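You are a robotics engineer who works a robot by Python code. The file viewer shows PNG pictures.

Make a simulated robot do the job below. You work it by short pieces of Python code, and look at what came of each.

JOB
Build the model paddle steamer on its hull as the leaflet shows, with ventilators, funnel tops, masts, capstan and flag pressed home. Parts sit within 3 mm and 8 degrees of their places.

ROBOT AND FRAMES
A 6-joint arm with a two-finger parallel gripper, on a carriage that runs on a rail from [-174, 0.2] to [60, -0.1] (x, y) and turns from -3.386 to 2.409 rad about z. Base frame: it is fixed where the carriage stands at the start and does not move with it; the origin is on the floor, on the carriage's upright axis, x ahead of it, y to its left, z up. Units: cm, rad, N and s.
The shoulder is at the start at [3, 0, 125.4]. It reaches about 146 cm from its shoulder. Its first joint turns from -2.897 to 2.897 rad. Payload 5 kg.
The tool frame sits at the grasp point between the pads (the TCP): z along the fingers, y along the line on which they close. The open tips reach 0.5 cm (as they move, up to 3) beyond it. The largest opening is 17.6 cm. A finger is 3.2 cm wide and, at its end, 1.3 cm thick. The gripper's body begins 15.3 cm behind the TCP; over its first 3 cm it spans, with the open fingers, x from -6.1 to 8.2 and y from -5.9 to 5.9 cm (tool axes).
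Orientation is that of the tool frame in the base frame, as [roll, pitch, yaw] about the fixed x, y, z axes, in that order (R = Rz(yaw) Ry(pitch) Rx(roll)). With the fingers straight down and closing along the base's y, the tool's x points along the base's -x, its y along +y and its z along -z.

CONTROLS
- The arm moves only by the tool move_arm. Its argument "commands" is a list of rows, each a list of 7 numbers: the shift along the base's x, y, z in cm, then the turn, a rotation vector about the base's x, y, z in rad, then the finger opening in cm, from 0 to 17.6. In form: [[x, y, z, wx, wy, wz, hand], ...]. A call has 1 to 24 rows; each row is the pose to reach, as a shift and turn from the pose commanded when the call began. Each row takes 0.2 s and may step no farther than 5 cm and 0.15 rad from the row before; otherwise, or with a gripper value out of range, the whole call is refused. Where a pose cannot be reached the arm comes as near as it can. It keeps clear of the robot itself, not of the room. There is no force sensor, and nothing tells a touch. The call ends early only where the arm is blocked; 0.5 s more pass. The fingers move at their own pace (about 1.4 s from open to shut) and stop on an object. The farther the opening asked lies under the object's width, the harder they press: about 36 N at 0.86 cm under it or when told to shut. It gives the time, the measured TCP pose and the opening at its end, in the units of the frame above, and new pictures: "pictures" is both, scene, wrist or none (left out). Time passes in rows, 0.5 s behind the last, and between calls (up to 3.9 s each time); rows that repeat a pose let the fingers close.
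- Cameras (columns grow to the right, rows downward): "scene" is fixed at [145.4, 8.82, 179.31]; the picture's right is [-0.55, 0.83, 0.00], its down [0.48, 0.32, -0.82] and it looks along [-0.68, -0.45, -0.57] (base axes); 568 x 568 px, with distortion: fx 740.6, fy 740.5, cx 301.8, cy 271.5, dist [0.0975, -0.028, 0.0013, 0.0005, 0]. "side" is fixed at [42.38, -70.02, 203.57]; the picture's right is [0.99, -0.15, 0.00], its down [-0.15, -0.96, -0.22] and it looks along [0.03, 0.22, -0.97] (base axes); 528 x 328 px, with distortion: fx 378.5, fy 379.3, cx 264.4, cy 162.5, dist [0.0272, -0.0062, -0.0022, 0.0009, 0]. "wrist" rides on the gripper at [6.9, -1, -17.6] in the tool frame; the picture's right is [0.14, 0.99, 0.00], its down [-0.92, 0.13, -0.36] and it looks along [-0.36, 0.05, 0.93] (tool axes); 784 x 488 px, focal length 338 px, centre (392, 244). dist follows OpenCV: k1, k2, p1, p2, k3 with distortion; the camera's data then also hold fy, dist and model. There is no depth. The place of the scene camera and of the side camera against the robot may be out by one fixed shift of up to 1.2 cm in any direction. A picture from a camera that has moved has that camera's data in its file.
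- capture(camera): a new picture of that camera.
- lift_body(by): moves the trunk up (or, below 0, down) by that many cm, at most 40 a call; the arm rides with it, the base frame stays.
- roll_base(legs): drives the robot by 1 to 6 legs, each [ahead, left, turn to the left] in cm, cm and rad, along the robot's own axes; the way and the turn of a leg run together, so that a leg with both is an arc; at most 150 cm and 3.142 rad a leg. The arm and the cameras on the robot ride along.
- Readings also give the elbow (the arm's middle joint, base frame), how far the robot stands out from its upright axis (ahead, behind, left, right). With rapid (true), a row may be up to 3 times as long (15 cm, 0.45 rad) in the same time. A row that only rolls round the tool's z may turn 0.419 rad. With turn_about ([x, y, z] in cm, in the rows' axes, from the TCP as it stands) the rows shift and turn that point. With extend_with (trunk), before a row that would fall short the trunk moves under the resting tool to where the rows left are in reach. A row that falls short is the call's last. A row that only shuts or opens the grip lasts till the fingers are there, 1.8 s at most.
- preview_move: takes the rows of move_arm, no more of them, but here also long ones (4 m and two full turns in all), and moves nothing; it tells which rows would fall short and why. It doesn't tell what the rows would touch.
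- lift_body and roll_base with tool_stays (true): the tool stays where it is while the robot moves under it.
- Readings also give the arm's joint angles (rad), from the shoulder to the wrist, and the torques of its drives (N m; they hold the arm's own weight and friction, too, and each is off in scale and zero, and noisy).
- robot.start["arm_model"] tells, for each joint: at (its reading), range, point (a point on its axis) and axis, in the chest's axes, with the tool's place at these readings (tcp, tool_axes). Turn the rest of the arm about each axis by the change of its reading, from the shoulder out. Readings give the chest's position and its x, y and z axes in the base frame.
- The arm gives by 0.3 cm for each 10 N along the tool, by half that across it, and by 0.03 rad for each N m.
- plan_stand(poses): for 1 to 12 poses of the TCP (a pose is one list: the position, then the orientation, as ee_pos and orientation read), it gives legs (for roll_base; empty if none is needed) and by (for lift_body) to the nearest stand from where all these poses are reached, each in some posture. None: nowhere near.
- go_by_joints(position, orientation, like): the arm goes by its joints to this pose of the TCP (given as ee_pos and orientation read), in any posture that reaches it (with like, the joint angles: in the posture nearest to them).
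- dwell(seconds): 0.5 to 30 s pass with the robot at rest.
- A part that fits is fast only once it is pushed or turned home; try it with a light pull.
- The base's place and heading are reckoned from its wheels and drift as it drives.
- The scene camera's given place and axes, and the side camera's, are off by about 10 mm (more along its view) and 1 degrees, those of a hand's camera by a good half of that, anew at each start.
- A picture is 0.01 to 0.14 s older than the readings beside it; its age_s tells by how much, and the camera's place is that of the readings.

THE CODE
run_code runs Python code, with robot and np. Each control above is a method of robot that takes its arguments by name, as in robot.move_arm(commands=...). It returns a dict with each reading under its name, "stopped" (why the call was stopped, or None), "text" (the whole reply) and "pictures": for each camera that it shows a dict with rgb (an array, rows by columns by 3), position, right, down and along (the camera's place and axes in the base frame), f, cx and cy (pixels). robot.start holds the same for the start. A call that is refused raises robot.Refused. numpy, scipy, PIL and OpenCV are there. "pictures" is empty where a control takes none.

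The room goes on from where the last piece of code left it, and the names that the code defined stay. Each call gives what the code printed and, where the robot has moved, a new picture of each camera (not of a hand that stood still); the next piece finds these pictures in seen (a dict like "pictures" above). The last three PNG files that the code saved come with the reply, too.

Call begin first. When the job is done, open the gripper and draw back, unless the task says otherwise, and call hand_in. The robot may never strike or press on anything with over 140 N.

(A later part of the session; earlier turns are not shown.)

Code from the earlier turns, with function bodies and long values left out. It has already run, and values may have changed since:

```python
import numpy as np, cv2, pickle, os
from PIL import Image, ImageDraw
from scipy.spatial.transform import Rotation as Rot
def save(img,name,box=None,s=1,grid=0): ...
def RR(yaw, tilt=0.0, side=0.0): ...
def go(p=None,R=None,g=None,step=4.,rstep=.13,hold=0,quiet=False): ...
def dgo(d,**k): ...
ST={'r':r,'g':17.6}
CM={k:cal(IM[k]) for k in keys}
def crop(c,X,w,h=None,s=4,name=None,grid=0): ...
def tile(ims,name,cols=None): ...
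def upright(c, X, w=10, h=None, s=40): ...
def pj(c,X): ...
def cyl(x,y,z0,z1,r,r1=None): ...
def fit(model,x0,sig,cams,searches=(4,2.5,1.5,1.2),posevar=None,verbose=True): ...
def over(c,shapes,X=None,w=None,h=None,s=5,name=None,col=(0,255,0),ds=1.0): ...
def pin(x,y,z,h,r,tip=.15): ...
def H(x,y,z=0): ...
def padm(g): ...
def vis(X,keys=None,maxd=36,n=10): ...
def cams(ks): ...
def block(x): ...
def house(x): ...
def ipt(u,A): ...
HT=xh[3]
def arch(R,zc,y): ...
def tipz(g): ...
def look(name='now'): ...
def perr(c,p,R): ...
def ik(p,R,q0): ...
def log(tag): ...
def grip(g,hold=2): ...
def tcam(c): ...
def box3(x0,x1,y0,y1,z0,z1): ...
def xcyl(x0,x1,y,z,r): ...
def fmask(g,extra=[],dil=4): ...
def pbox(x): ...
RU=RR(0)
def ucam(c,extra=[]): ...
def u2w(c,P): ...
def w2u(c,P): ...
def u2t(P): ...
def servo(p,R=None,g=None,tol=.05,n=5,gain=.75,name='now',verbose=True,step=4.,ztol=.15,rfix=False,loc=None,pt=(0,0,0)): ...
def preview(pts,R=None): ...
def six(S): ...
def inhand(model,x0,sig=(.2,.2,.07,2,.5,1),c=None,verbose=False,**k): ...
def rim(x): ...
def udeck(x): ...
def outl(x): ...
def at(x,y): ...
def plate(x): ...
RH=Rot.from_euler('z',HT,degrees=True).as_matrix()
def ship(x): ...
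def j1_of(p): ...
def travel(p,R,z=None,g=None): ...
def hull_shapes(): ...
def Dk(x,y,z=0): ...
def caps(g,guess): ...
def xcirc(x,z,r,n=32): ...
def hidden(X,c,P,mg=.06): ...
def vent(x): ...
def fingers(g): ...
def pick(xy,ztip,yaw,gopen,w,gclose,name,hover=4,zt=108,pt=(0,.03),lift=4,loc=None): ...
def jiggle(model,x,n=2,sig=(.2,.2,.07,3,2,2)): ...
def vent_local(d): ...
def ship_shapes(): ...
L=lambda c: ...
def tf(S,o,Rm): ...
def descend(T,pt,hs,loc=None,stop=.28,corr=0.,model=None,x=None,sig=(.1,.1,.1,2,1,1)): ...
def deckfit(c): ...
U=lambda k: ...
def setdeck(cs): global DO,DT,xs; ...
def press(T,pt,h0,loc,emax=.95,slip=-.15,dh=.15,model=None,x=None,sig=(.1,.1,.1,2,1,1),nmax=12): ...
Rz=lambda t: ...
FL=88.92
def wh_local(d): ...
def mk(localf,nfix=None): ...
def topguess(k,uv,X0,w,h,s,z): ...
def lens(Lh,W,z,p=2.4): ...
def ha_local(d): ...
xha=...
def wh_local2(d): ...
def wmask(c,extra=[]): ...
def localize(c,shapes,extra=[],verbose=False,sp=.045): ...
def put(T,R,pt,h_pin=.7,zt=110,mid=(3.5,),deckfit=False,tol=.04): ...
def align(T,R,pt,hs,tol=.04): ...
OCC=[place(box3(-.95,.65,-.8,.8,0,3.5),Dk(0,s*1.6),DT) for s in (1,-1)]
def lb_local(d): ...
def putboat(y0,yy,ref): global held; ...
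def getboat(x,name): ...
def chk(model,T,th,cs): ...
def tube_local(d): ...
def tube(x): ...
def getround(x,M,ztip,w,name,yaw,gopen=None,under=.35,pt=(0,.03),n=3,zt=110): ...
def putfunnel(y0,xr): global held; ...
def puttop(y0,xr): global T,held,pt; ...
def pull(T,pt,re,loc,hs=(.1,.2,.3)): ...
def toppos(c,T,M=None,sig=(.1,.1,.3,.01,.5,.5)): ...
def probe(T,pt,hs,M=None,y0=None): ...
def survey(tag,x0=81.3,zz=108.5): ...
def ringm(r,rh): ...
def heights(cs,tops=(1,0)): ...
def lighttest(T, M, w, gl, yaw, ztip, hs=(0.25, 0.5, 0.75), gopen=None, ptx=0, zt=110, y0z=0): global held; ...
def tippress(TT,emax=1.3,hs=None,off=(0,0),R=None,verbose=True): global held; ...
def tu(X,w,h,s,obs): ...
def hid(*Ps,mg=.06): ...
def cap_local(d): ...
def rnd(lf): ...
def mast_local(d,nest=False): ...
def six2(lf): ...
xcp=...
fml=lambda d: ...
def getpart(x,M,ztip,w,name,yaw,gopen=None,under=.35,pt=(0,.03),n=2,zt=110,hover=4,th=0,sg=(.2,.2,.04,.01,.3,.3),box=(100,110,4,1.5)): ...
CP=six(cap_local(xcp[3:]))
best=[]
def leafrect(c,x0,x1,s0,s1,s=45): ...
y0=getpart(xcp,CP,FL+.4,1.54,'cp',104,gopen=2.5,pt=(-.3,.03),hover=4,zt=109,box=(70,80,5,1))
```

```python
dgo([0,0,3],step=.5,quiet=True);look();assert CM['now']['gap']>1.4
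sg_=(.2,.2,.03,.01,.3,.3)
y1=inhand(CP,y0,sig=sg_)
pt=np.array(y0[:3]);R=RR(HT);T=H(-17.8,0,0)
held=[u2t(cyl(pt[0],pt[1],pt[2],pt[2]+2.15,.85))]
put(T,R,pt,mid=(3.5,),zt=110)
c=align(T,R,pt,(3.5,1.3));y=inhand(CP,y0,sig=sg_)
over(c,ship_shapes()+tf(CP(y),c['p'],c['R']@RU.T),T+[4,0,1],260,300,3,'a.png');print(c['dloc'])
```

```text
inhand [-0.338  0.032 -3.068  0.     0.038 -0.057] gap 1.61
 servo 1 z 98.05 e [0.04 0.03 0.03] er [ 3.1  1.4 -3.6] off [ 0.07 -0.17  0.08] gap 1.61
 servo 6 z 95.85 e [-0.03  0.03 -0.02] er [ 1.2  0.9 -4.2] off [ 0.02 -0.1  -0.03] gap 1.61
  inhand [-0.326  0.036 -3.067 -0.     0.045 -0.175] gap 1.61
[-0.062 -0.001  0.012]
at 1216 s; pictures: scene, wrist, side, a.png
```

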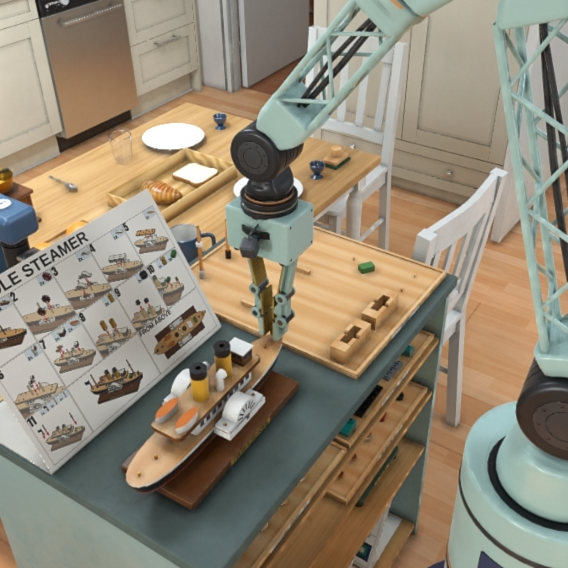

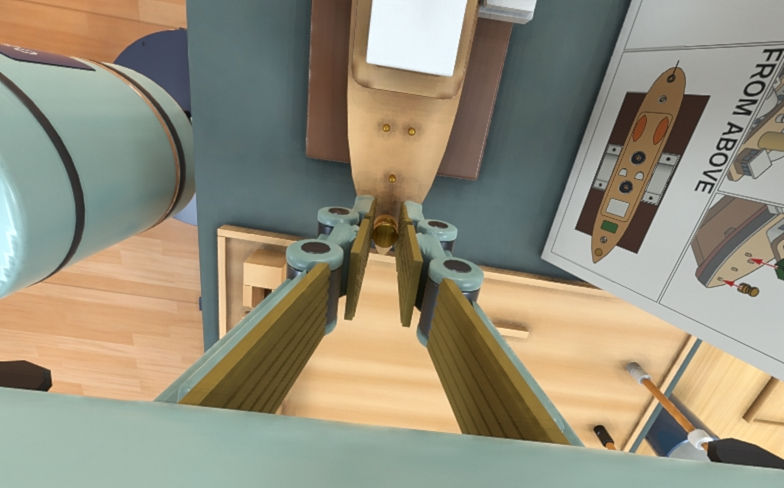

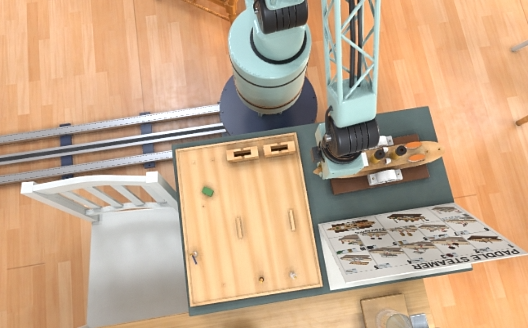

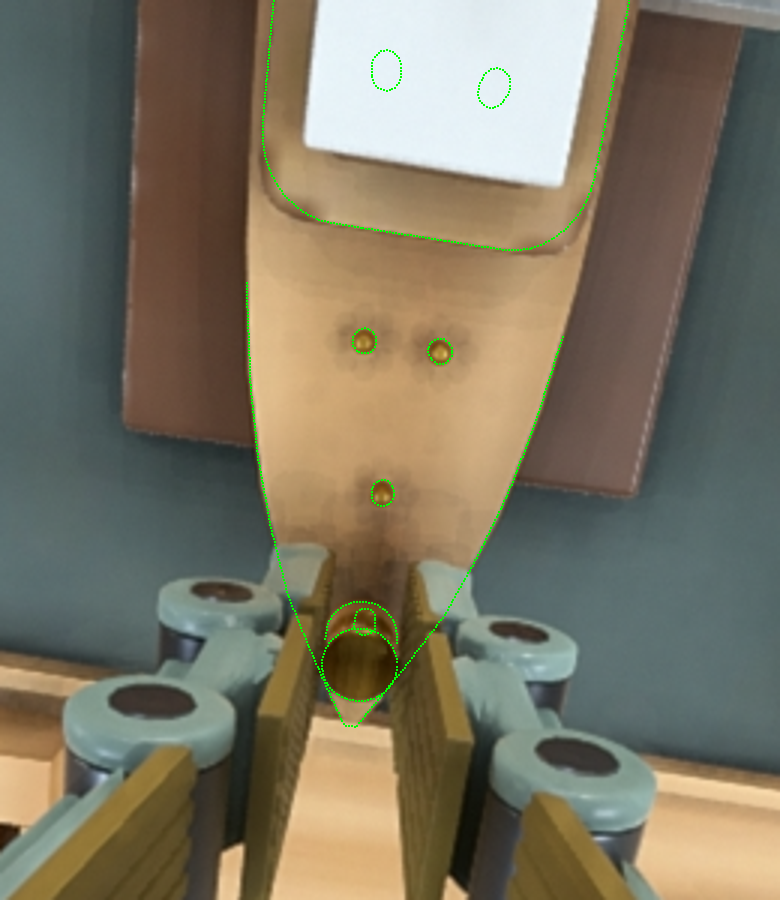

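```python
HK=[k for k in CM if k[0]=='h' and k[1:].isdigit()];print(HK)
for px,py in ((-17.8,0),(-14.8,0),(-11.7,.8),(-11.7,-.8),(14,0),(17.6,0)):
    X=H(px,py,0);ks=vis(X,keys=HK,maxd=40,n=10)
    x=fit(lambda x:[pin(x[0],x[1],X[2],x[2],x[3])],[X[0],X[1],.75,.24],[.2,.2,.2,.05],cams(ks),verbose=False,searches=(2,1.5,1.2))
    print(px,py,len(ks),np.round((np.r_[x[:2],X[2]]-X)@RH,3)[:2],np.round(x[2:],2))
```

```text
['h0', 'h1', 'h2', 'h3', 'h4', 'h5', 'h6', 'h7', 'h8', 'h9', 'h10', 'h11', 'h12', 'h13', 'h14', 'h15', 'h16', 'h17', 'h18']
-17.8 0 10 [-0.011  0.   ] [0.69 0.24]
-14.8 0 10 [-0.004 -0.001] [0.72 0.24]
-11.7 0.8 10 [-0.01  -0.009] [0.7  0.23]
-11.7 -0.8 10 [-0.005 -0.006] [0.78 0.23]
14 0 10 [0.005 0.001] [0.69 0.23]
17.6 0 10 [0.013 0.003] [0.73 0.23]
at 1216 s; pictures: none, as the robot has not moved
```

```python
out=descend(T,pt,[1.0,.85,.7,.55,.4,.25,.1,-.05,-.2,-.35],L,corr=.4,model=CP,x=y0,stop=.3,sig=(.2,.2,.02,.01,1,1))
```

```text
h 1.00 real 1.00 e [-0.04  0.03  0.  ] er [ 2.9  1.3 -3.7] g 1.61 tq [-30. -15.] hand [-0.31  0.03 -3.07 -0.   -0.04 -0.72]
  h 0.85 real 0.81 e [-0.04  0.03 -0.04] er [ 2.9  1.1 -3.5] g 1.61 tq [-30. -16.] hand [-0.31  0.03 -3.07 -0.   -0.01 -1.08]
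  h 0.70 real 0.68 e [-0.04  0.04 -0.02] er [ 2.7  1.5 -4.4] g 1.61 tq [-31. -15.] hand [-0.31  0.03 -3.07 -0.   -0.04 -0.88]
  h 0.55 real 0.53 e [-0.04  0.04 -0.02] er [ 2.4  0.6 -4.4] g 1.61 tq [-30. -16.] hand [-0.31  0.03 -3.07 -0.   -0.03 -0.88]
  h 0.40 real 0.38 e [ 0.02 -0.04 -0.02] er [ 4.1  1.1 -4.2] g 1.61 tq [-33. -17.] hand [-0.31  0.03 -3.07 -0.   -0.05 -0.97]
  h 0.25 real 0.23 e [ 0.01 -0.03 -0.02] er [ 2.9  1.1 -3.2] g 1.61 tq [-31. -17.] hand [-0.31  0.03 -3.07 -0.   -0.03 -0.97]
  h 0.10 real 0.12 e [-0.04  0.04  0.02] er [ 2.   1.1 -4.2] g 1.61 tq [-30. -14.] hand [-0.31  0.03 -3.07 -0.   -0.05 -0.81]
  h -0.05 real 0.09 e [-0.02 -0.01  0.14] er [ 0.8  1.  -4. ] g 1.61 tq [-29. -12.] hand [-0.31  0.03 -3.07 -0.   -0.07 -0.83]
  h -0.20 real 0.08 e [-0.02 -0.01  0.28] er [ 2.9  1.5 -4.7] g 1.61 tq [-27. -13.] hand [-0.32  0.03 -3.07 -0.   -0.17 -0.8 ]
  contact
at 1222 s; pictures: scene, wrist, side
```

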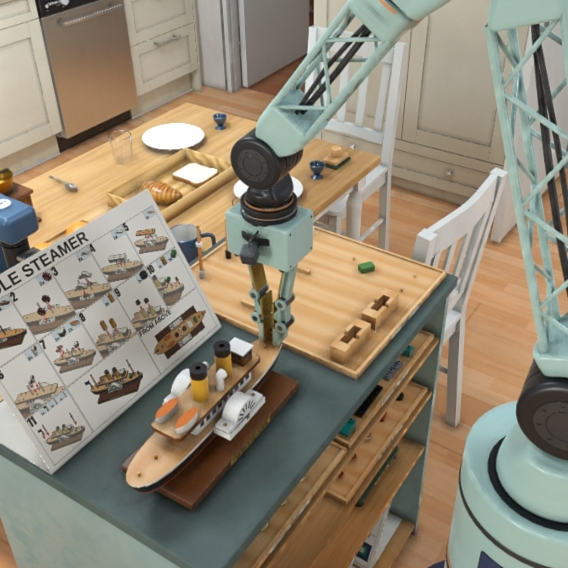

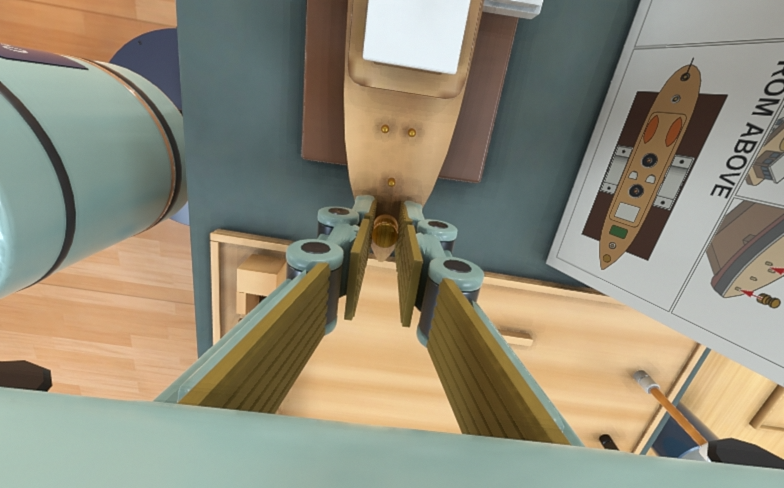

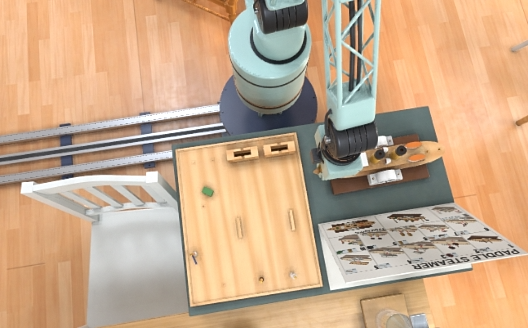

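```python
print([np.round(c['dloc'],3).tolist() for c in out])
o=probe(T,pt,[-.35,-.5,-.2],CP,y0);print([np.round(c['dloc'],3).tolist() for c in o])
grip(2.5);c=L(look('rel'));print(toppos(c,T,CP))
dgo([0,0,2.8],step=.6,quiet=True);c=L(look('rel2'));print(toppos(c,T,CP))
tile([crop(CM[k],T+[0,0,1],100,120,4) for k in ('rel','rel2')],'a.png')
```

```text
[[-0.059, -0.095, 0.042], [-0.068, 0.017, 0.014], [-0.072, -0.012, 0.039], [-0.024, -0.027, 0.03], [-0.033, 0.004, -0.009], [-0.112, -0.053, 0.037], [-0.06, -0.011, 0.022], [-0.053, -0.009, 0.003], [-0.047, 0.004, 0.01]]
  h -0.35 real -0.015 e [-0.02 -0.01  0.34] tq [-25.39 -12.95] g 1.61 [-0.367  0.033]
  h -0.50 real -0.115 e [-0.01 -0.01  0.38] tq [-27.78 -13.89] g 1.61 [-0.407  0.033]
  h -0.20 real -0.109 e [-0.02 -0.01  0.09] tq [-29.19 -15.43] g 1.61 [-0.408  0.036]
[[-0.124, -0.012, 0.042], [-0.113, -0.007, -0.002], [-0.046, -0.021, 0.002]]
 grip 2.5 -> 2.54
[0.02 0.   0.18]
[0.03 0.   0.22]
at 1227 s; pictures: scene, wrist, side, a.png
```

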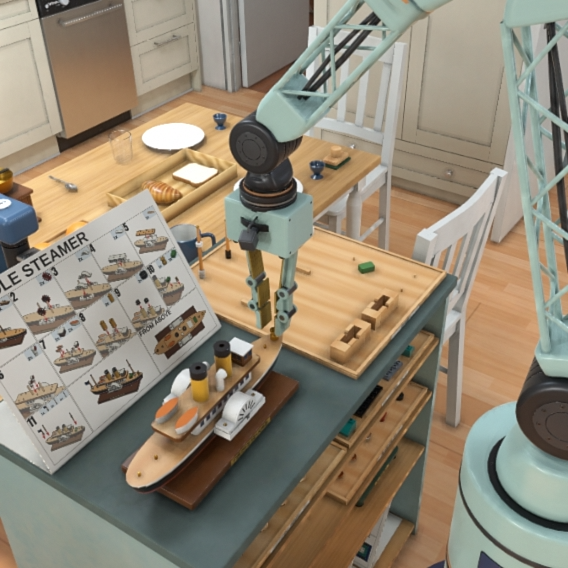

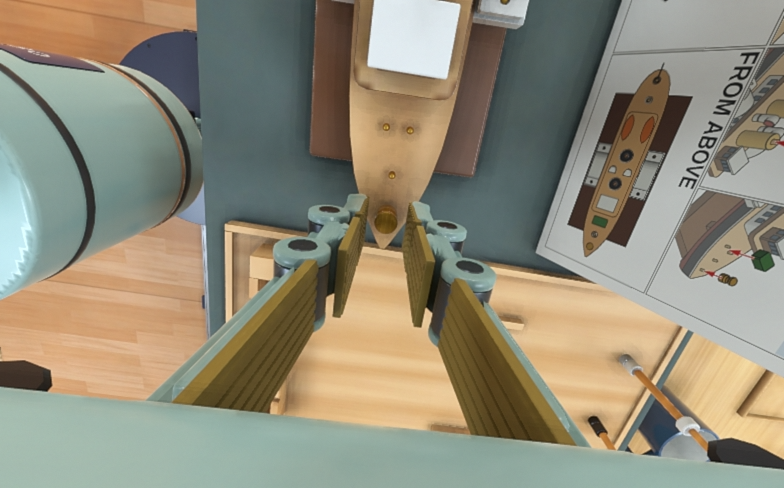

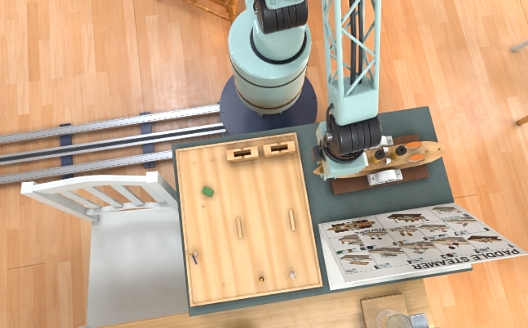

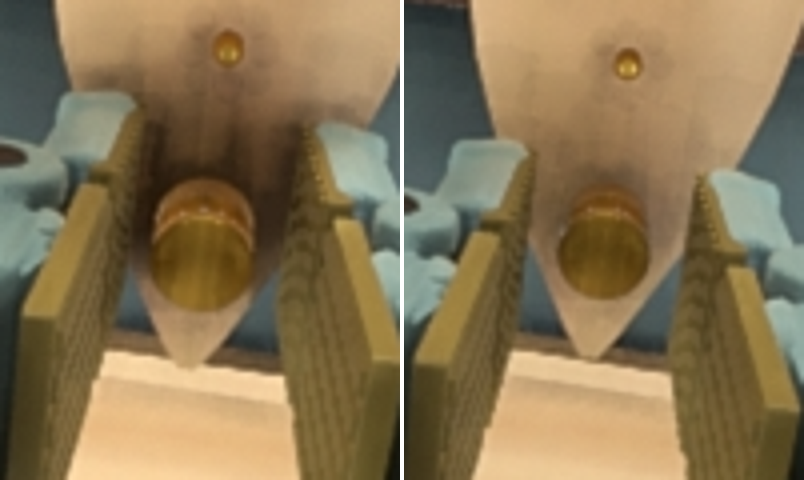

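```python
def tippress(TT,emax=1.3,off=(0,0),R=None,g=0,h0=.35,hv=.7,tol=.07,up=1.2,extra=None):
    global held
    held=extra or [];ptf=np.array([off[0],.03+off[1],-tipz(g)-.2]);TT=np.array(TT,float)
    servo(TT+[0,0,hv],R,loc=L,pt=ptf,step=.5,tol=tol,n=5,gain=.6,verbose=False,ztol=.1)
    res=[];h=h0;cs=[]
    def one(h):
        c=servo(TT+[0,0,h],pt=ptf,loc=L,n=1,step=.3,verbose=False);e=c['e'];cs.append(c);res.append((h,h+e[2],e[0],e[1],ST['r']['joint torques'][1],c['dloc'][2],c['dloc'][0]));return c
    while h>-2:
        c=one(h);e=c['e']
        if e[2]>emax or c['dloc'][2]>.2: break
        h-=.1 if e[2]<.45 else .2
    for hh in (h+.5,res[-1][1]-.25): one(hh)
    res=np.array(res)
    for nm,j,f in (('cmd ',0,'%5.2f'),('real',1,'%5.2f'),('ex  ',2,'%5.2f'),('ey  ',3,'%5.2f'),('tq  ',4,'%5.0f'),('dl z',5,'%5.2f'),('dl x',6,'%5.2f')): print(nm,' '.join(f%v for v in res[:,j]))
    servo(TT+[0,0,up],pt=ptf,n=1,step=.4,verbose=False);tippress.cs=cs
    return res
grip(0)
res=tippress(H(-17.8,0,2.15),emax=1.05,R=RR(HT),h0=.3)
```

```text
grip 0 -> 0.01
cmd   0.30  0.20  0.10 -0.00 -0.10 -0.20 -0.30 -0.40 -0.50 -0.70 -0.90 -1.10 -1.30 -0.80 -0.31
real  0.29  0.19  0.09  0.09  0.01 -0.03 -0.04 -0.04 -0.04 -0.05 -0.05 -0.05 -0.06 -0.05 -0.03
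ex    0.04  0.04  0.12  0.12  0.12  0.11  0.11  0.11  0.11  0.11  0.11  0.11  0.11  0.11  0.10
ey   -0.04 -0.04  0.01  0.01  0.02  0.02  0.02  0.02  0.02  0.02  0.02  0.02  0.01  0.02  0.02
tq     -31   -30   -31   -31   -30   -28   -28   -27   -23   -23   -20   -19   -15   -21   -27
dl z  0.03  0.04  0.04  0.03 -0.03  0.02  0.04  0.04 -0.01  0.02 -0.00  0.02  0.04  0.01  0.02
dl x -0.03 -0.08 -0.10 -0.12 -0.06 -0.08 -0.04 -0.05 -0.06 -0.05 -0.07 -0.04 -0.05 -0.07 -0.03
at 1241 s; pictures: scene, wrist, side
```

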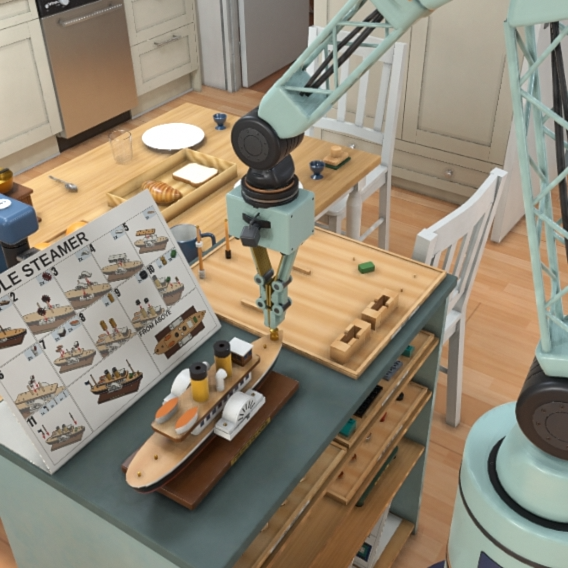

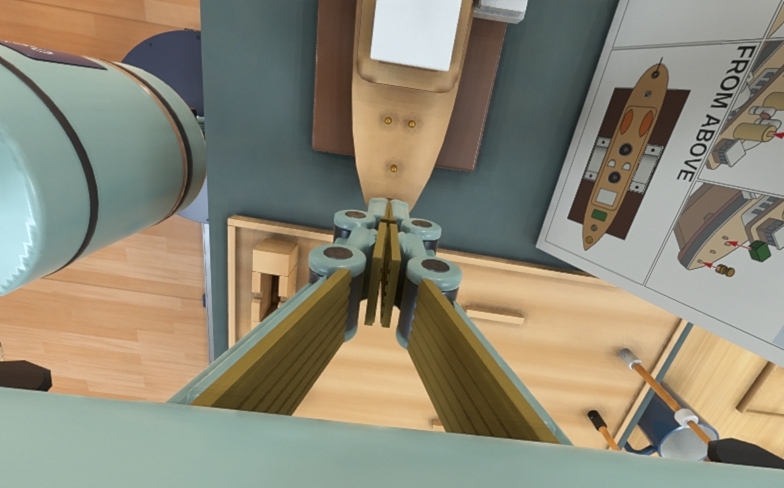

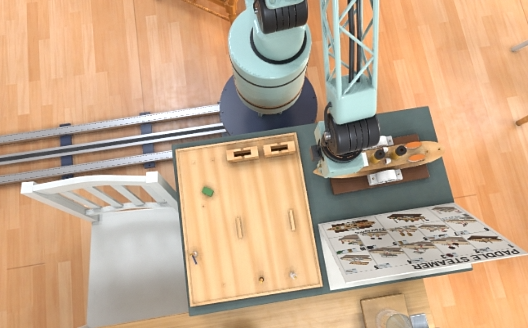

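```python
grip(2.5)
Tt=H(-17.8,0,.09)
ptl,out=lighttest(Tt,CP,1.54,1.42,HT,.45,hs=(.2,.35,.5),zt=ST['p'][2]-.1,gopen=2.5)
tile([crop(c,Tt+[0,0,1],80,100,4) for c in out],'a.png')
```

```text
grip 2.5 -> 2.49
 servo 0 z 94.64 e [ 0.01  0.04 -0.05] er [-0.3 -4.7  3.4] off [ 0.   -0.01  0.  ] gap 2.49
 grip 1.42 -> 1.61
  h 0.00 real -0.067 e [ 0.02  0.   -0.07] tq -32.74 g 1.61 x in hand [-0.048  0.022]
  h 0.20 real 0.022 e [ 0.03  0.01 -0.18] tq -31.2 g 1.61 x in hand [-0.029  0.016]
  h 0.35 real 0.189 e [ 0.08  0.01 -0.16] tq -32.52 g 1.61 x in hand [-0.025  0.025]
  h 0.50 real 0.505 e [0.09 0.02 0.01] tq -29.91 g 1.61 x in hand [-0.022  0.034]
at 1252 s; pictures: scene, wrist, side, a.png
```

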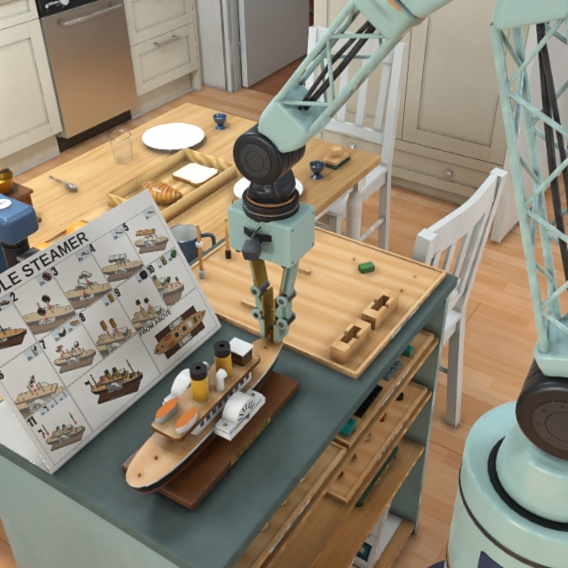

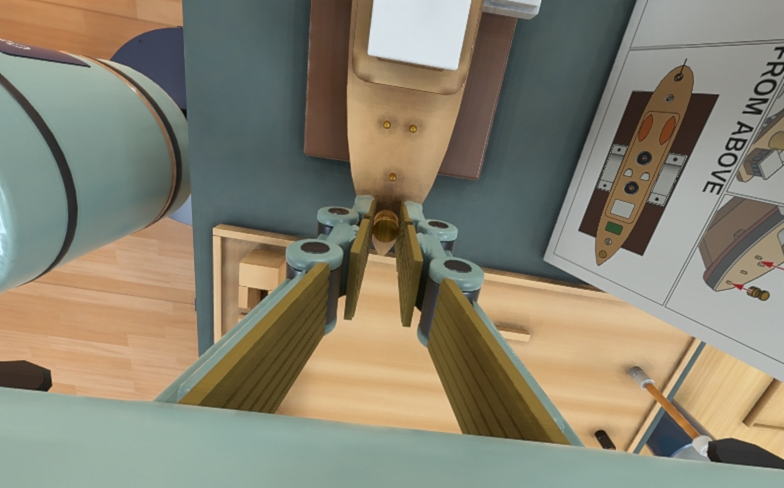

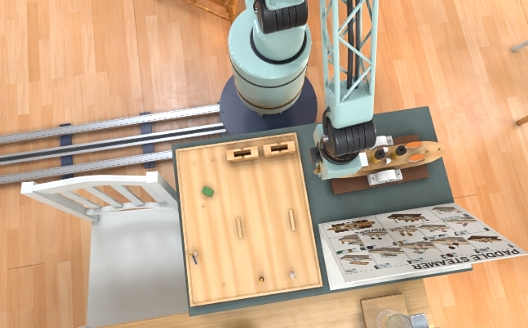

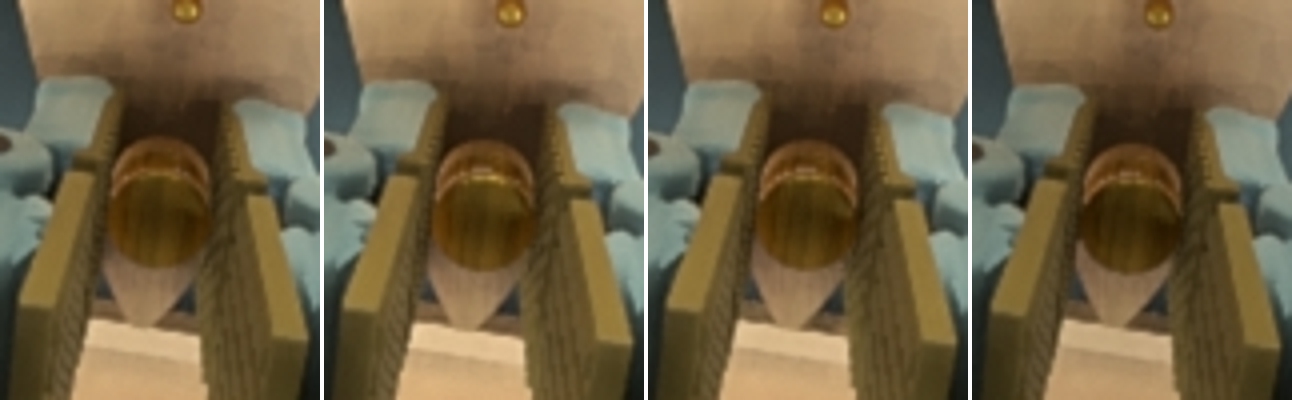

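```python
o=probe(Tt,ptl,[.4,.3],CP,[*ptl,0,0,0])
grip(2.6);dgo([0,0,4],step=.6,quiet=True)
def bowview(tag,views=(([60,-49.8,99.5],180,35),([61,-48.5,100],150,30))):
    p0=ST['p'].copy();sv=(ST['dp'].copy(),ST['dr'].copy(),ST['wantR']);cs=[]
    go([p0[0],p0[1],max(p0[2],106)],quiet=True)
    go([60,-49.8,107],RR(90),quiet=True);go([60,-49.8,107],RR(170),10,quiet=True)
    for i,(p,y,t) in enumerate(views):
        go(p,RR(y,t),hold=3,quiet=True);c=look(tag+str(i));c=CM[tag+str(i)]=L(c);cs.append(c)
    go([60,-49.8,107],RR(150),quiet=True);go([60,-49.8,107],RR(75),2.5,quiet=True)
    return cs
held=[]
```

```text
h 0.40 real 0.390 e [ 0.08  0.03 -0.01] tq [-32.41 -14.58] g 1.61 [-0.023  0.032]
  h 0.30 real 0.292 e [ 0.09  0.07 -0.01] tq [-30.17 -17.36] g 1.61 [-0.023  0.029]
 grip 2.6 -> 2.56
at 1256 s; pictures: scene, wrist, side
```

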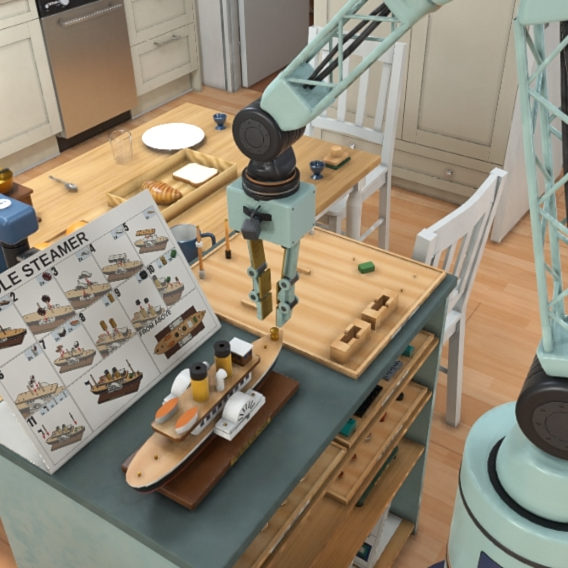

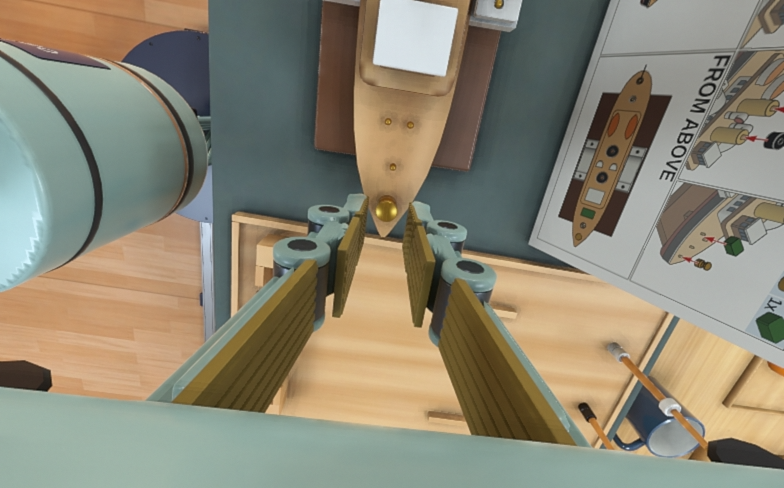

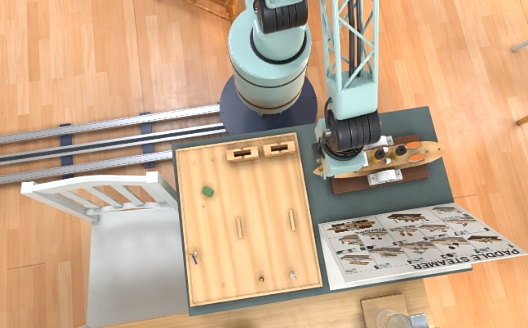

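```python
def prev(poses):
    rows=[[*map(float,np.array(p,float)-ST['p']),*map(float,Rot.from_matrix(R@ST['R'].T).as_rotvec()),ST['g']] for p,R in poses]
    r=robot.preview_move(commands=rows);print(r['text'][:600]);return r
prev([([63.5,-49.8,106],RR(HT)),([60,-49.8,107],RR(90)),([60,-49.8,107],RR(170)),([60,-49.8,99.5],RR(180,35)),([61,-48.5,100],RR(150,30)),([60,-49.8,107],RR(150))])
```

```text
every row is in reach
at 1256 s; pictures: scene, wrist, side
```

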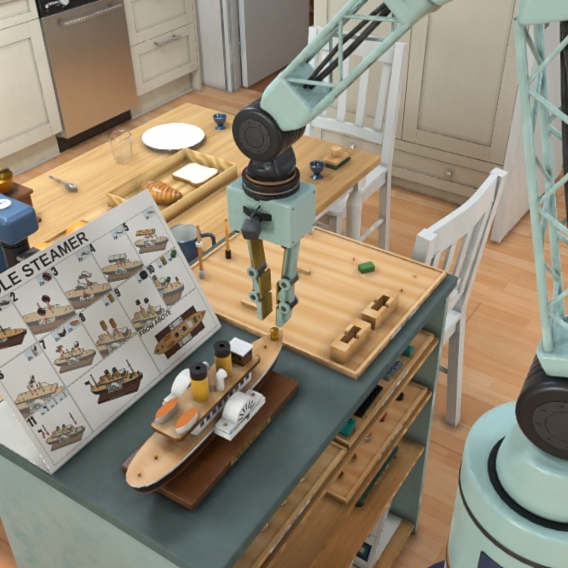

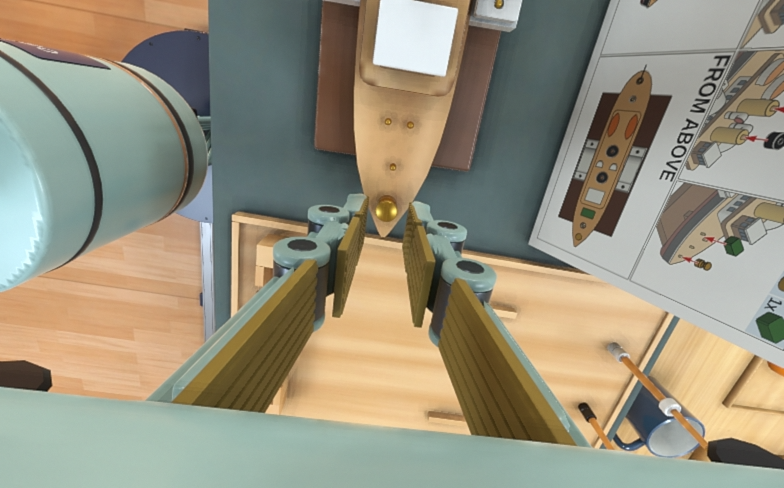

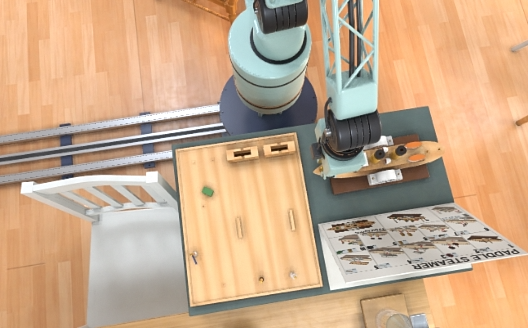

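```python
csA=bowview('cA')
T=H(-17.8,0,0)
for c in csA:
    c['mask']=fmask(c['gap']);x=fit(CP,[*T,0,0,0],[.02,.02,.3,.01,.3,.3],[c],verbose=False);print(np.round(x[:3]-T,3),np.round(c['dloc'],2))
tile([Image.fromarray(upright(c,T+[0,0,1],6,6,100)['rgb']) for c in csA],'a.png');save(csA[0],'b.png',s=1.5)
```

```text
[0.    0.04  0.126] [ 0.07 -0.03 -0.08]
[0.015 0.02  0.041] [-0.05  0.03 -0.09]
at 1270 s; pictures: scene, wrist, side, a.png, b.png
```

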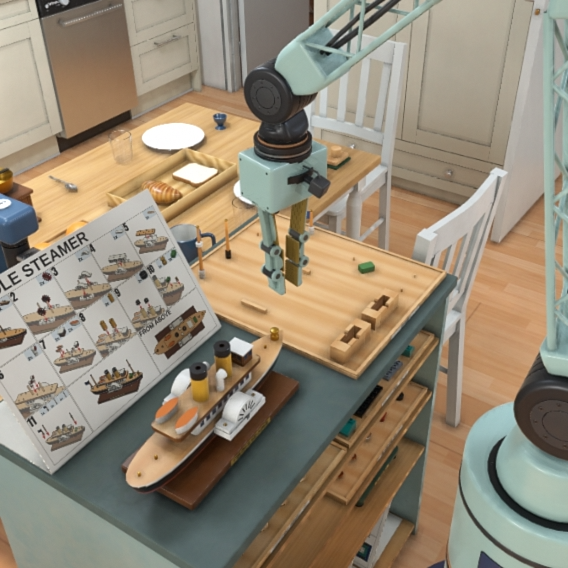

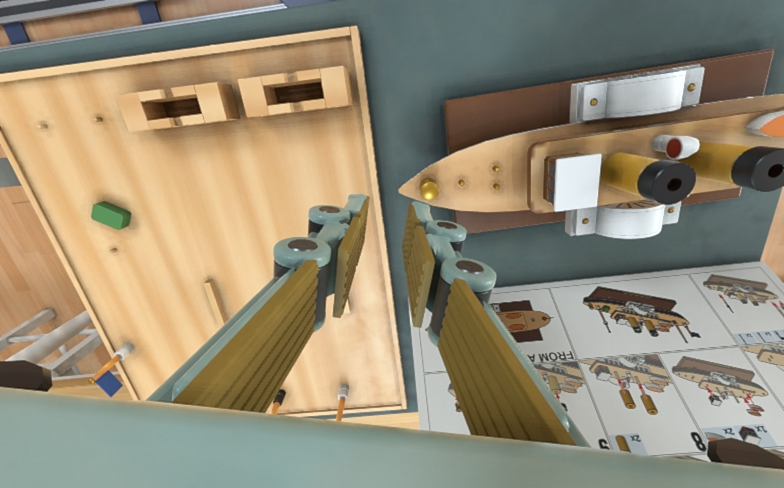

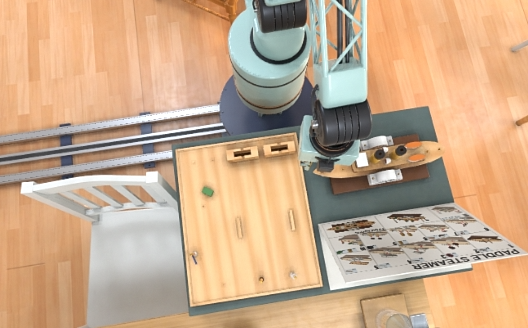

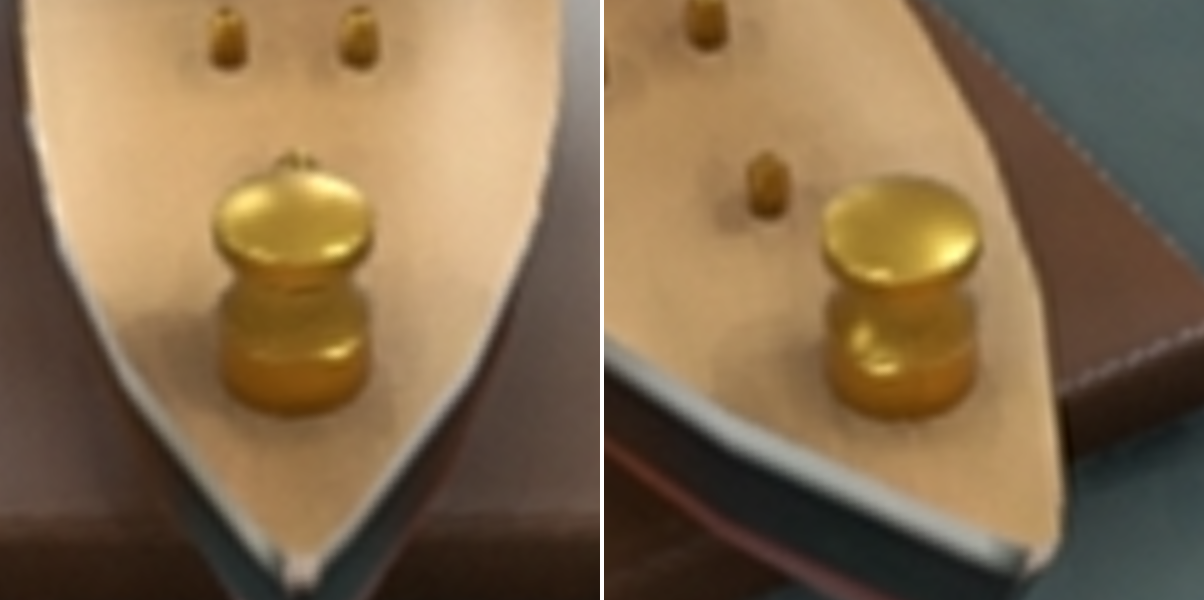

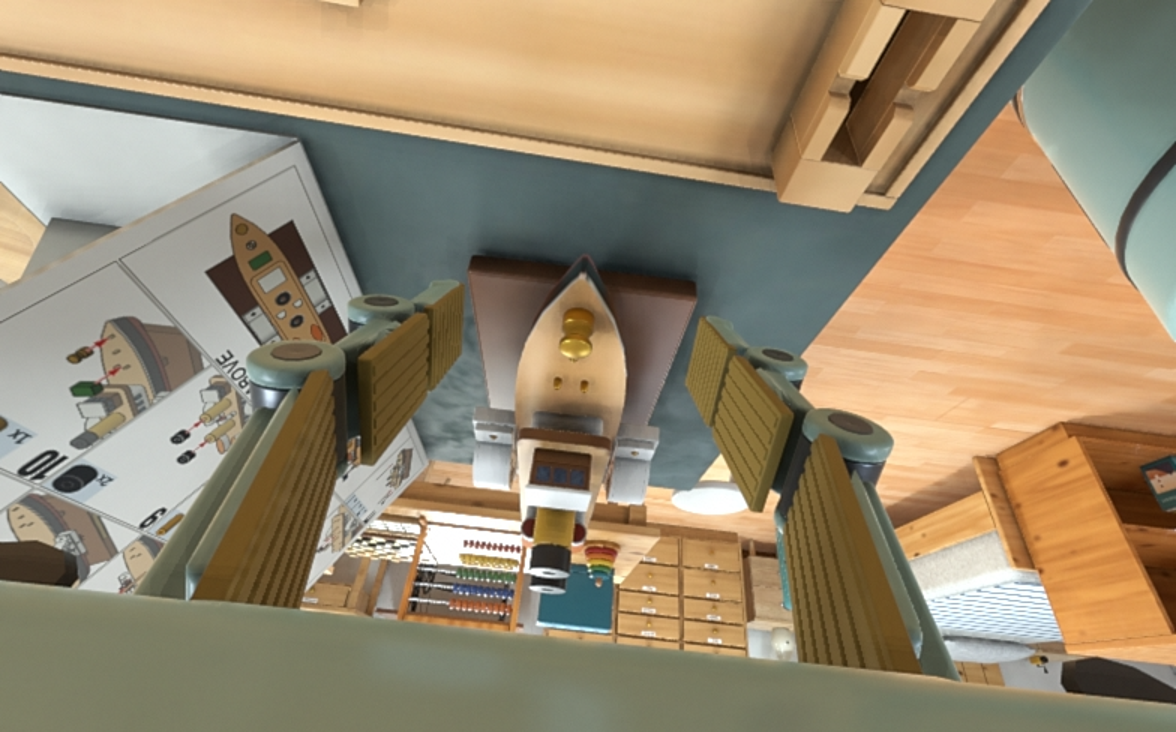

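```python
def overtip(TT,R,g=0,z=107):
    ptf=np.array([0,.03,-tipz(g)-.2]);travel(np.array(TT)+[0,0,2.0]-R@RU.T@ptf,R,z,g)
    servo(np.array(TT)+[0,0,1.5],R,rfix=True,loc=L,pt=ptf,n=3,tol=.1,verbose=False)
overtip(H(-17.8,0,2.15),RR(HT))
res=tippress(H(-17.8,0,2.15),emax=1.3,R=RR(HT),h0=.4)
csB=bowview('cB')
for c in csB:
    c['mask']=fmask(c['gap']);x=fit(CP,[*T,0,0,0],[.02,.02,.3,.01,.3,.3],[c],verbose=False);print(np.round(x[:3]-T,3),np.round(c['dloc'],2))
tile([Image.fromarray(upright(c,T+[0,0,1],6,6,100)['rgb']) for c in csA+csB],'a.png',2)
```

```text
cmd   0.40  0.30  0.20  0.10  0.00 -0.10 -0.20 -0.30 -0.40 -0.50 -0.70 -0.90 -1.10 -1.30 -1.50 -1.00 -0.30
real  0.43  0.34  0.18  0.19  0.00 -0.01 -0.04 -0.04 -0.05 -0.04 -0.04 -0.05 -0.04 -0.05 -0.05 -0.05 -0.04
ex    0.08  0.07  0.07  0.07  0.13  0.08  0.09  0.09  0.09  0.08  0.09  0.09  0.09  0.09  0.09  0.08  0.09
ey    0.04  0.04  0.03  0.03 -0.05  0.03  0.02  0.02  0.02  0.02  0.02  0.02  0.02  0.02  0.02  0.02  0.02
tq     -30   -31   -29   -30   -30   -30   -28   -26   -25   -24   -22   -20   -16   -12   -11   -18   -27
dl z -0.02 -0.00  0.04  0.04  0.03 -0.02 -0.00 -0.00 -0.01 -0.04 -0.03 -0.02 -0.02 -0.01 -0.02  0.00  0.03
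dl x -0.03 -0.02 -0.02 -0.02 -0.08  0.01  0.00  0.01  0.01  0.06  0.01 -0.02 -0.01 -0.03 -0.04 -0.02 -0.01
[0.    0.002 0.129] [ 0.1   0.08 -0.03]
[ 0.004 -0.     0.065] [-0.05  0.02  0.05]
at 1306 s; pictures: scene, wrist, side, a.png
```

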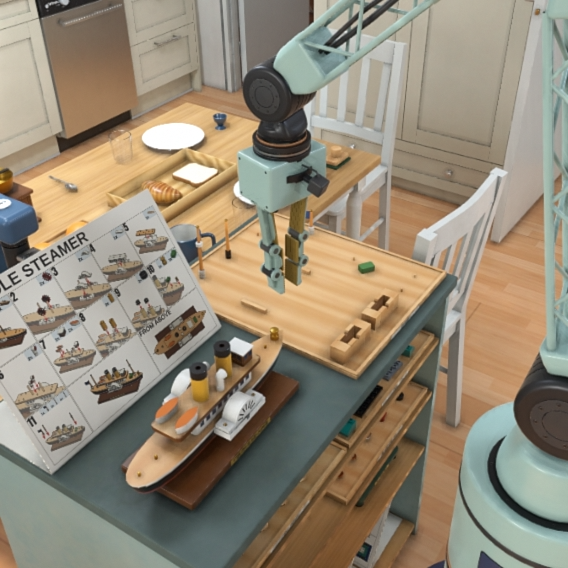

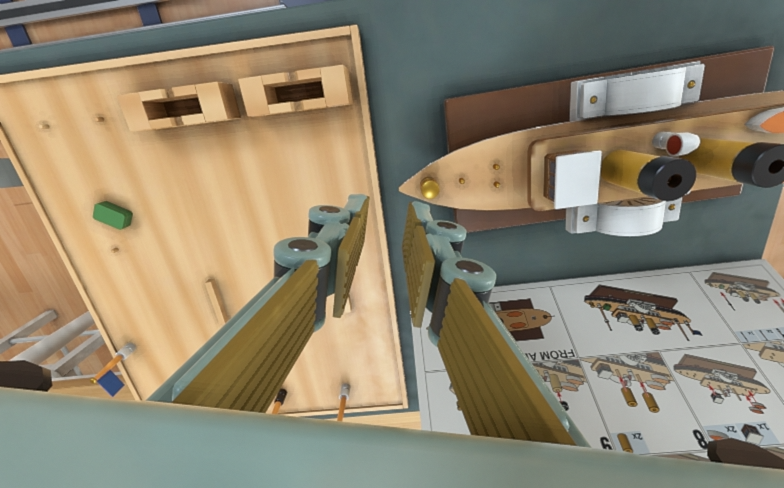

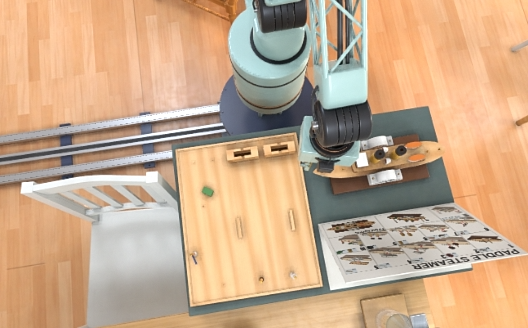

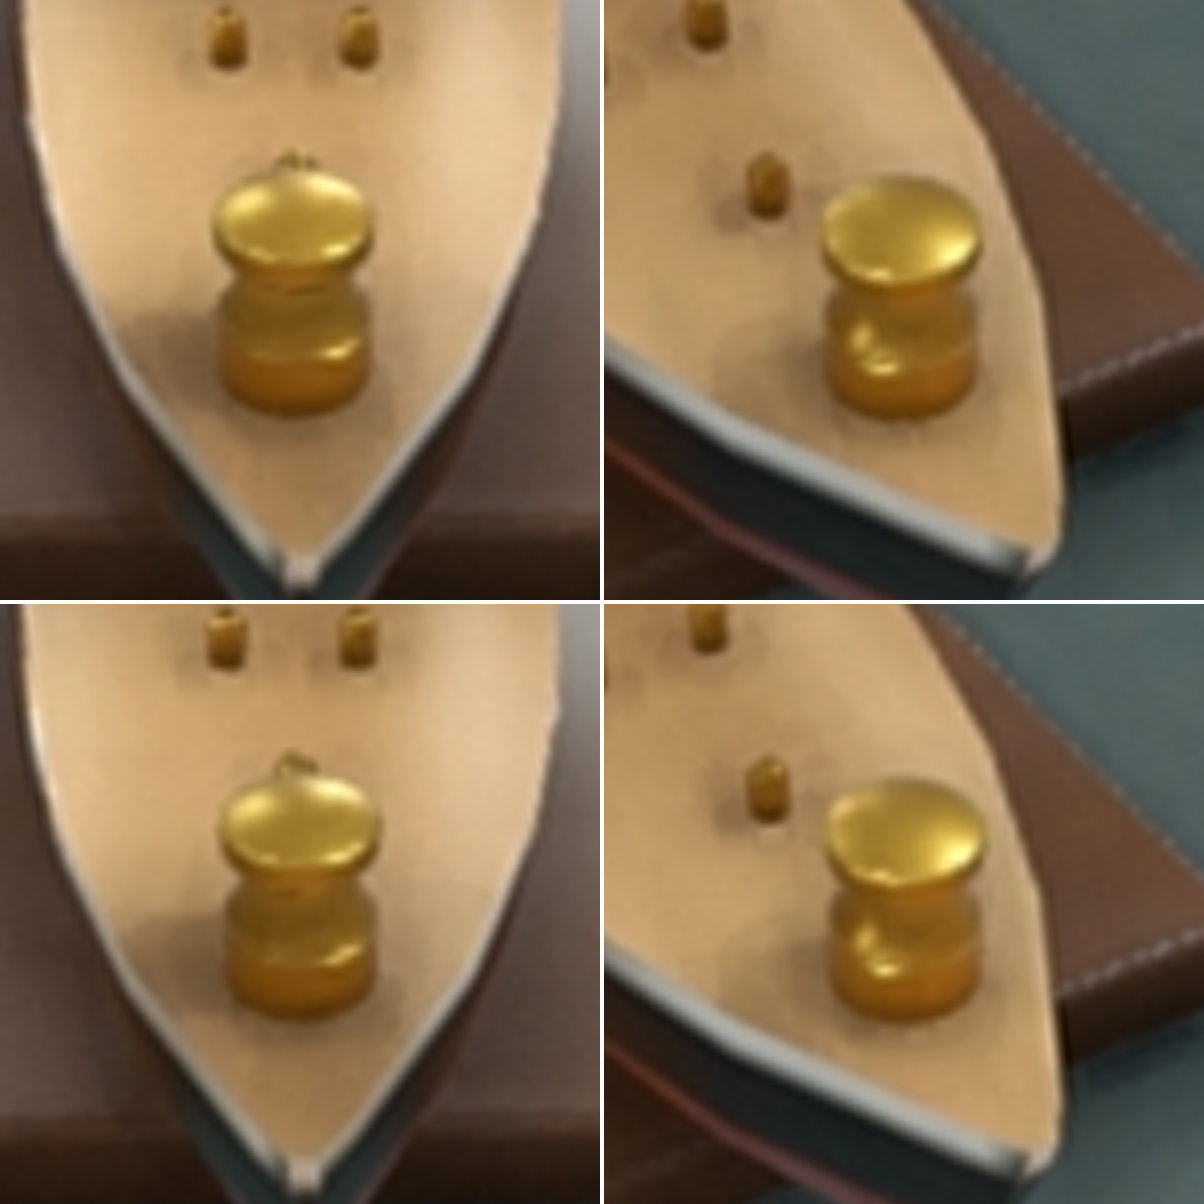

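```python
Tt=H(-17.8,0,.09)
ptl,out=lighttest(Tt,CP,1.54,1.52,HT,.45,hs=(.15,.3,.45,.6),zt=106,gopen=2.5)
tile([crop(c,Tt+[0,0,1],80,100,3) for c in out],'a.png')
```

```text
servo 5 z 94.64 e [ 0.01  0.02 -0.03] er [-0.3  2.4  0.8] off [ 0.03 -0.04  0.08] gap 2.54
 grip 1.52 -> 1.62
  h 0.00 real -0.029 e [ 0.01  0.01 -0.03] tq -31.12 g 1.62 x in hand [-0.031  0.016]
  h 0.15 real 0.044 e [ 0.01  0.01 -0.11] tq -32.76 g 1.62 x in hand [-0.009  0.022]
  h 0.30 real 0.258 e [-0.03  0.   -0.04] tq -32.25 g 1.62 x in hand [0.095 0.034]
  h 0.45 real 0.460 e [-0.02 -0.03  0.01] tq -29.11 g 1.62 x in hand [0.099 0.032]
  h 0.60 real 0.647 e [0.05 0.03 0.05] tq -29.4 g 1.62 x in hand [0.106 0.033]
at 1321 s; pictures: scene, wrist, side, a.png
```

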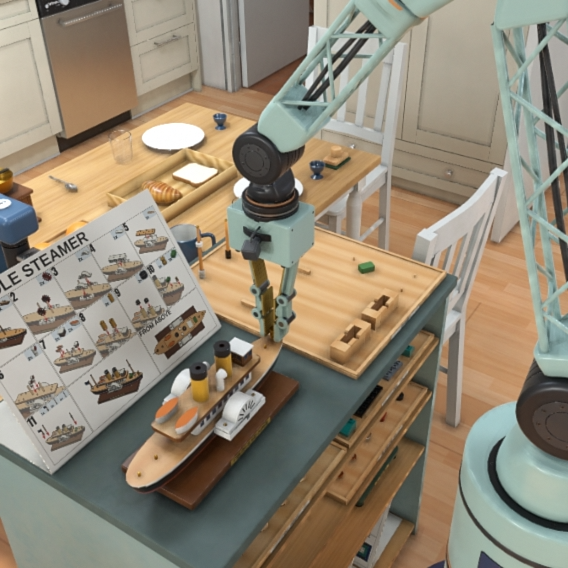

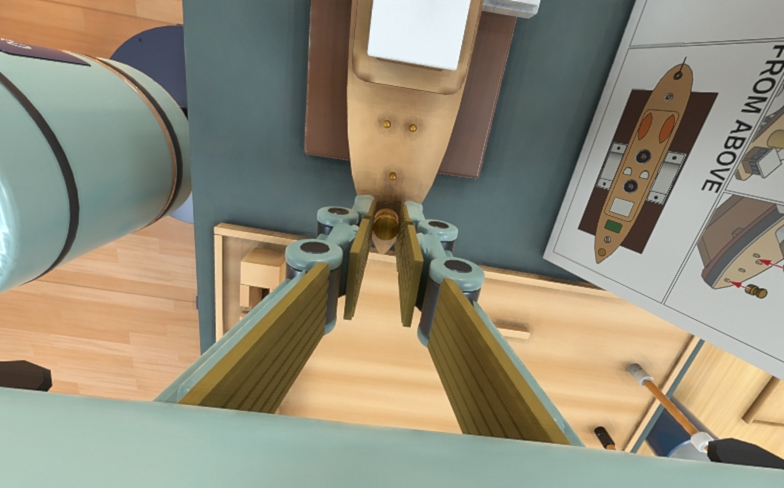

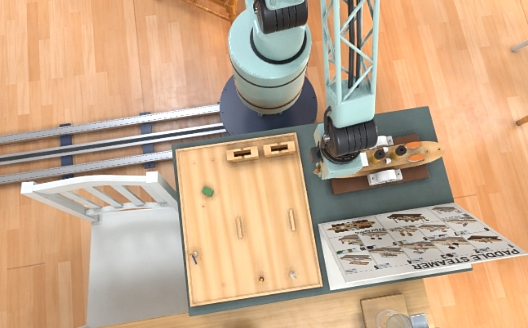

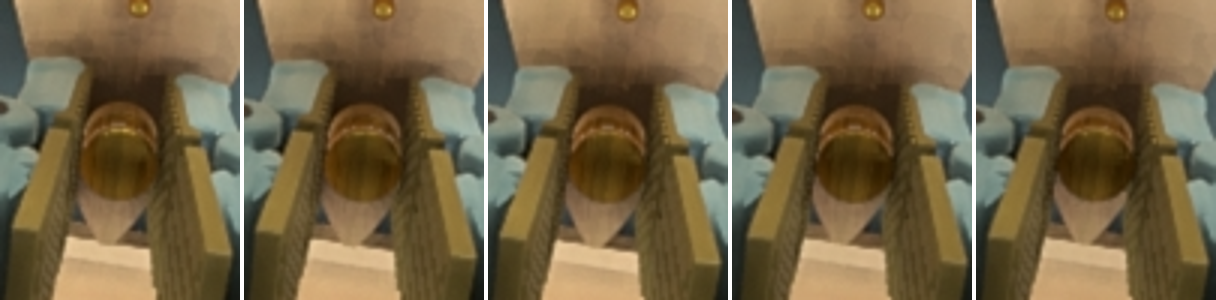

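```python
o=probe(Tt,ptl,[.45,.3,.2],CP,[*ptl,0,0,0])
grip(2.6);dgo([0,0,3],step=.6,quiet=True);c=L(look('rel'));print(toppos(c,H(-17.8,0,.09),CP,sig=(.1,.1,.001,.01,.1,.1)))
grip(0)
res=tippress(H(-17.8,0,2.15),emax=1.1,R=RR(HT),h0=.3,tol=.05)
grip(3);c=L(look('rel2'));print(toppos(c,H(-17.8,0,.09),CP,sig=(.1,.1,.001,.01,.1,.1)))
OCC.append(cyl(*H(-17.8,0,0)[:2],H(0,0,0)[2],H(0,0,2.25)[2],.82))
print(xha)
```

```text
h 0.45 real 0.499 e [0.01 0.03 0.05] tq [-30.6  -15.11] g 1.62 [0.101 0.034]
  h 0.30 real 0.390 e [0.01 0.03 0.09] tq [-31.84 -16.54] g 1.62 [0.12  0.035]
  h 0.20 real 0.275 e [0.01 0.03 0.07] tq [-31.77 -15.8 ] g 1.62 [0.097 0.032]
 grip 2.6 -> 2.6
[-0.    0.04  0.  ]
 grip 0 -> 0.01
cmd   0.30  0.20  0.10 -0.00 -0.10 -0.20 -0.30 -0.40 -0.50 -0.70 -0.90 -1.10 -1.30 -0.80 -0.32
real  0.37  0.25  0.14  0.05 -0.01 -0.03 -0.04 -0.03 -0.03 -0.05 -0.05 -0.06 -0.07 -0.05 -0.04
ex    0.04  0.03 -0.01 -0.01 -0.06 -0.09 -0.09 -0.08 -0.09 -0.09 -0.09 -0.09 -0.09 -0.09 -0.09
ey    0.01  0.01 -0.02 -0.02  0.08 -0.06 -0.06 -0.06 -0.07 -0.07 -0.07 -0.07 -0.06 -0.06 -0.06
tq     -30   -29   -30   -29   -30   -29   -26   -27   -26   -23   -21   -18   -15   -20   -26
dl z  0.02  0.04  0.06  0.04 -0.00  0.03  0.03 -0.04 -0.02  0.00  0.00  0.02 -0.00 -0.01  0.00
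dl x -0.12 -0.08 -0.08 -0.11 -0.06 -0.08 -0.07 -0.07 -0.06 -0.09 -0.09 -0.09 -0.09 -0.04 -0.03
 grip 3 -> 2.98
[-0.01  0.    0.  ]
[ 28.79  -49.815  88.906  56.574   1.004   1.598   1.248   0.332]
at 1342 s; pictures: scene, wrist, side
```

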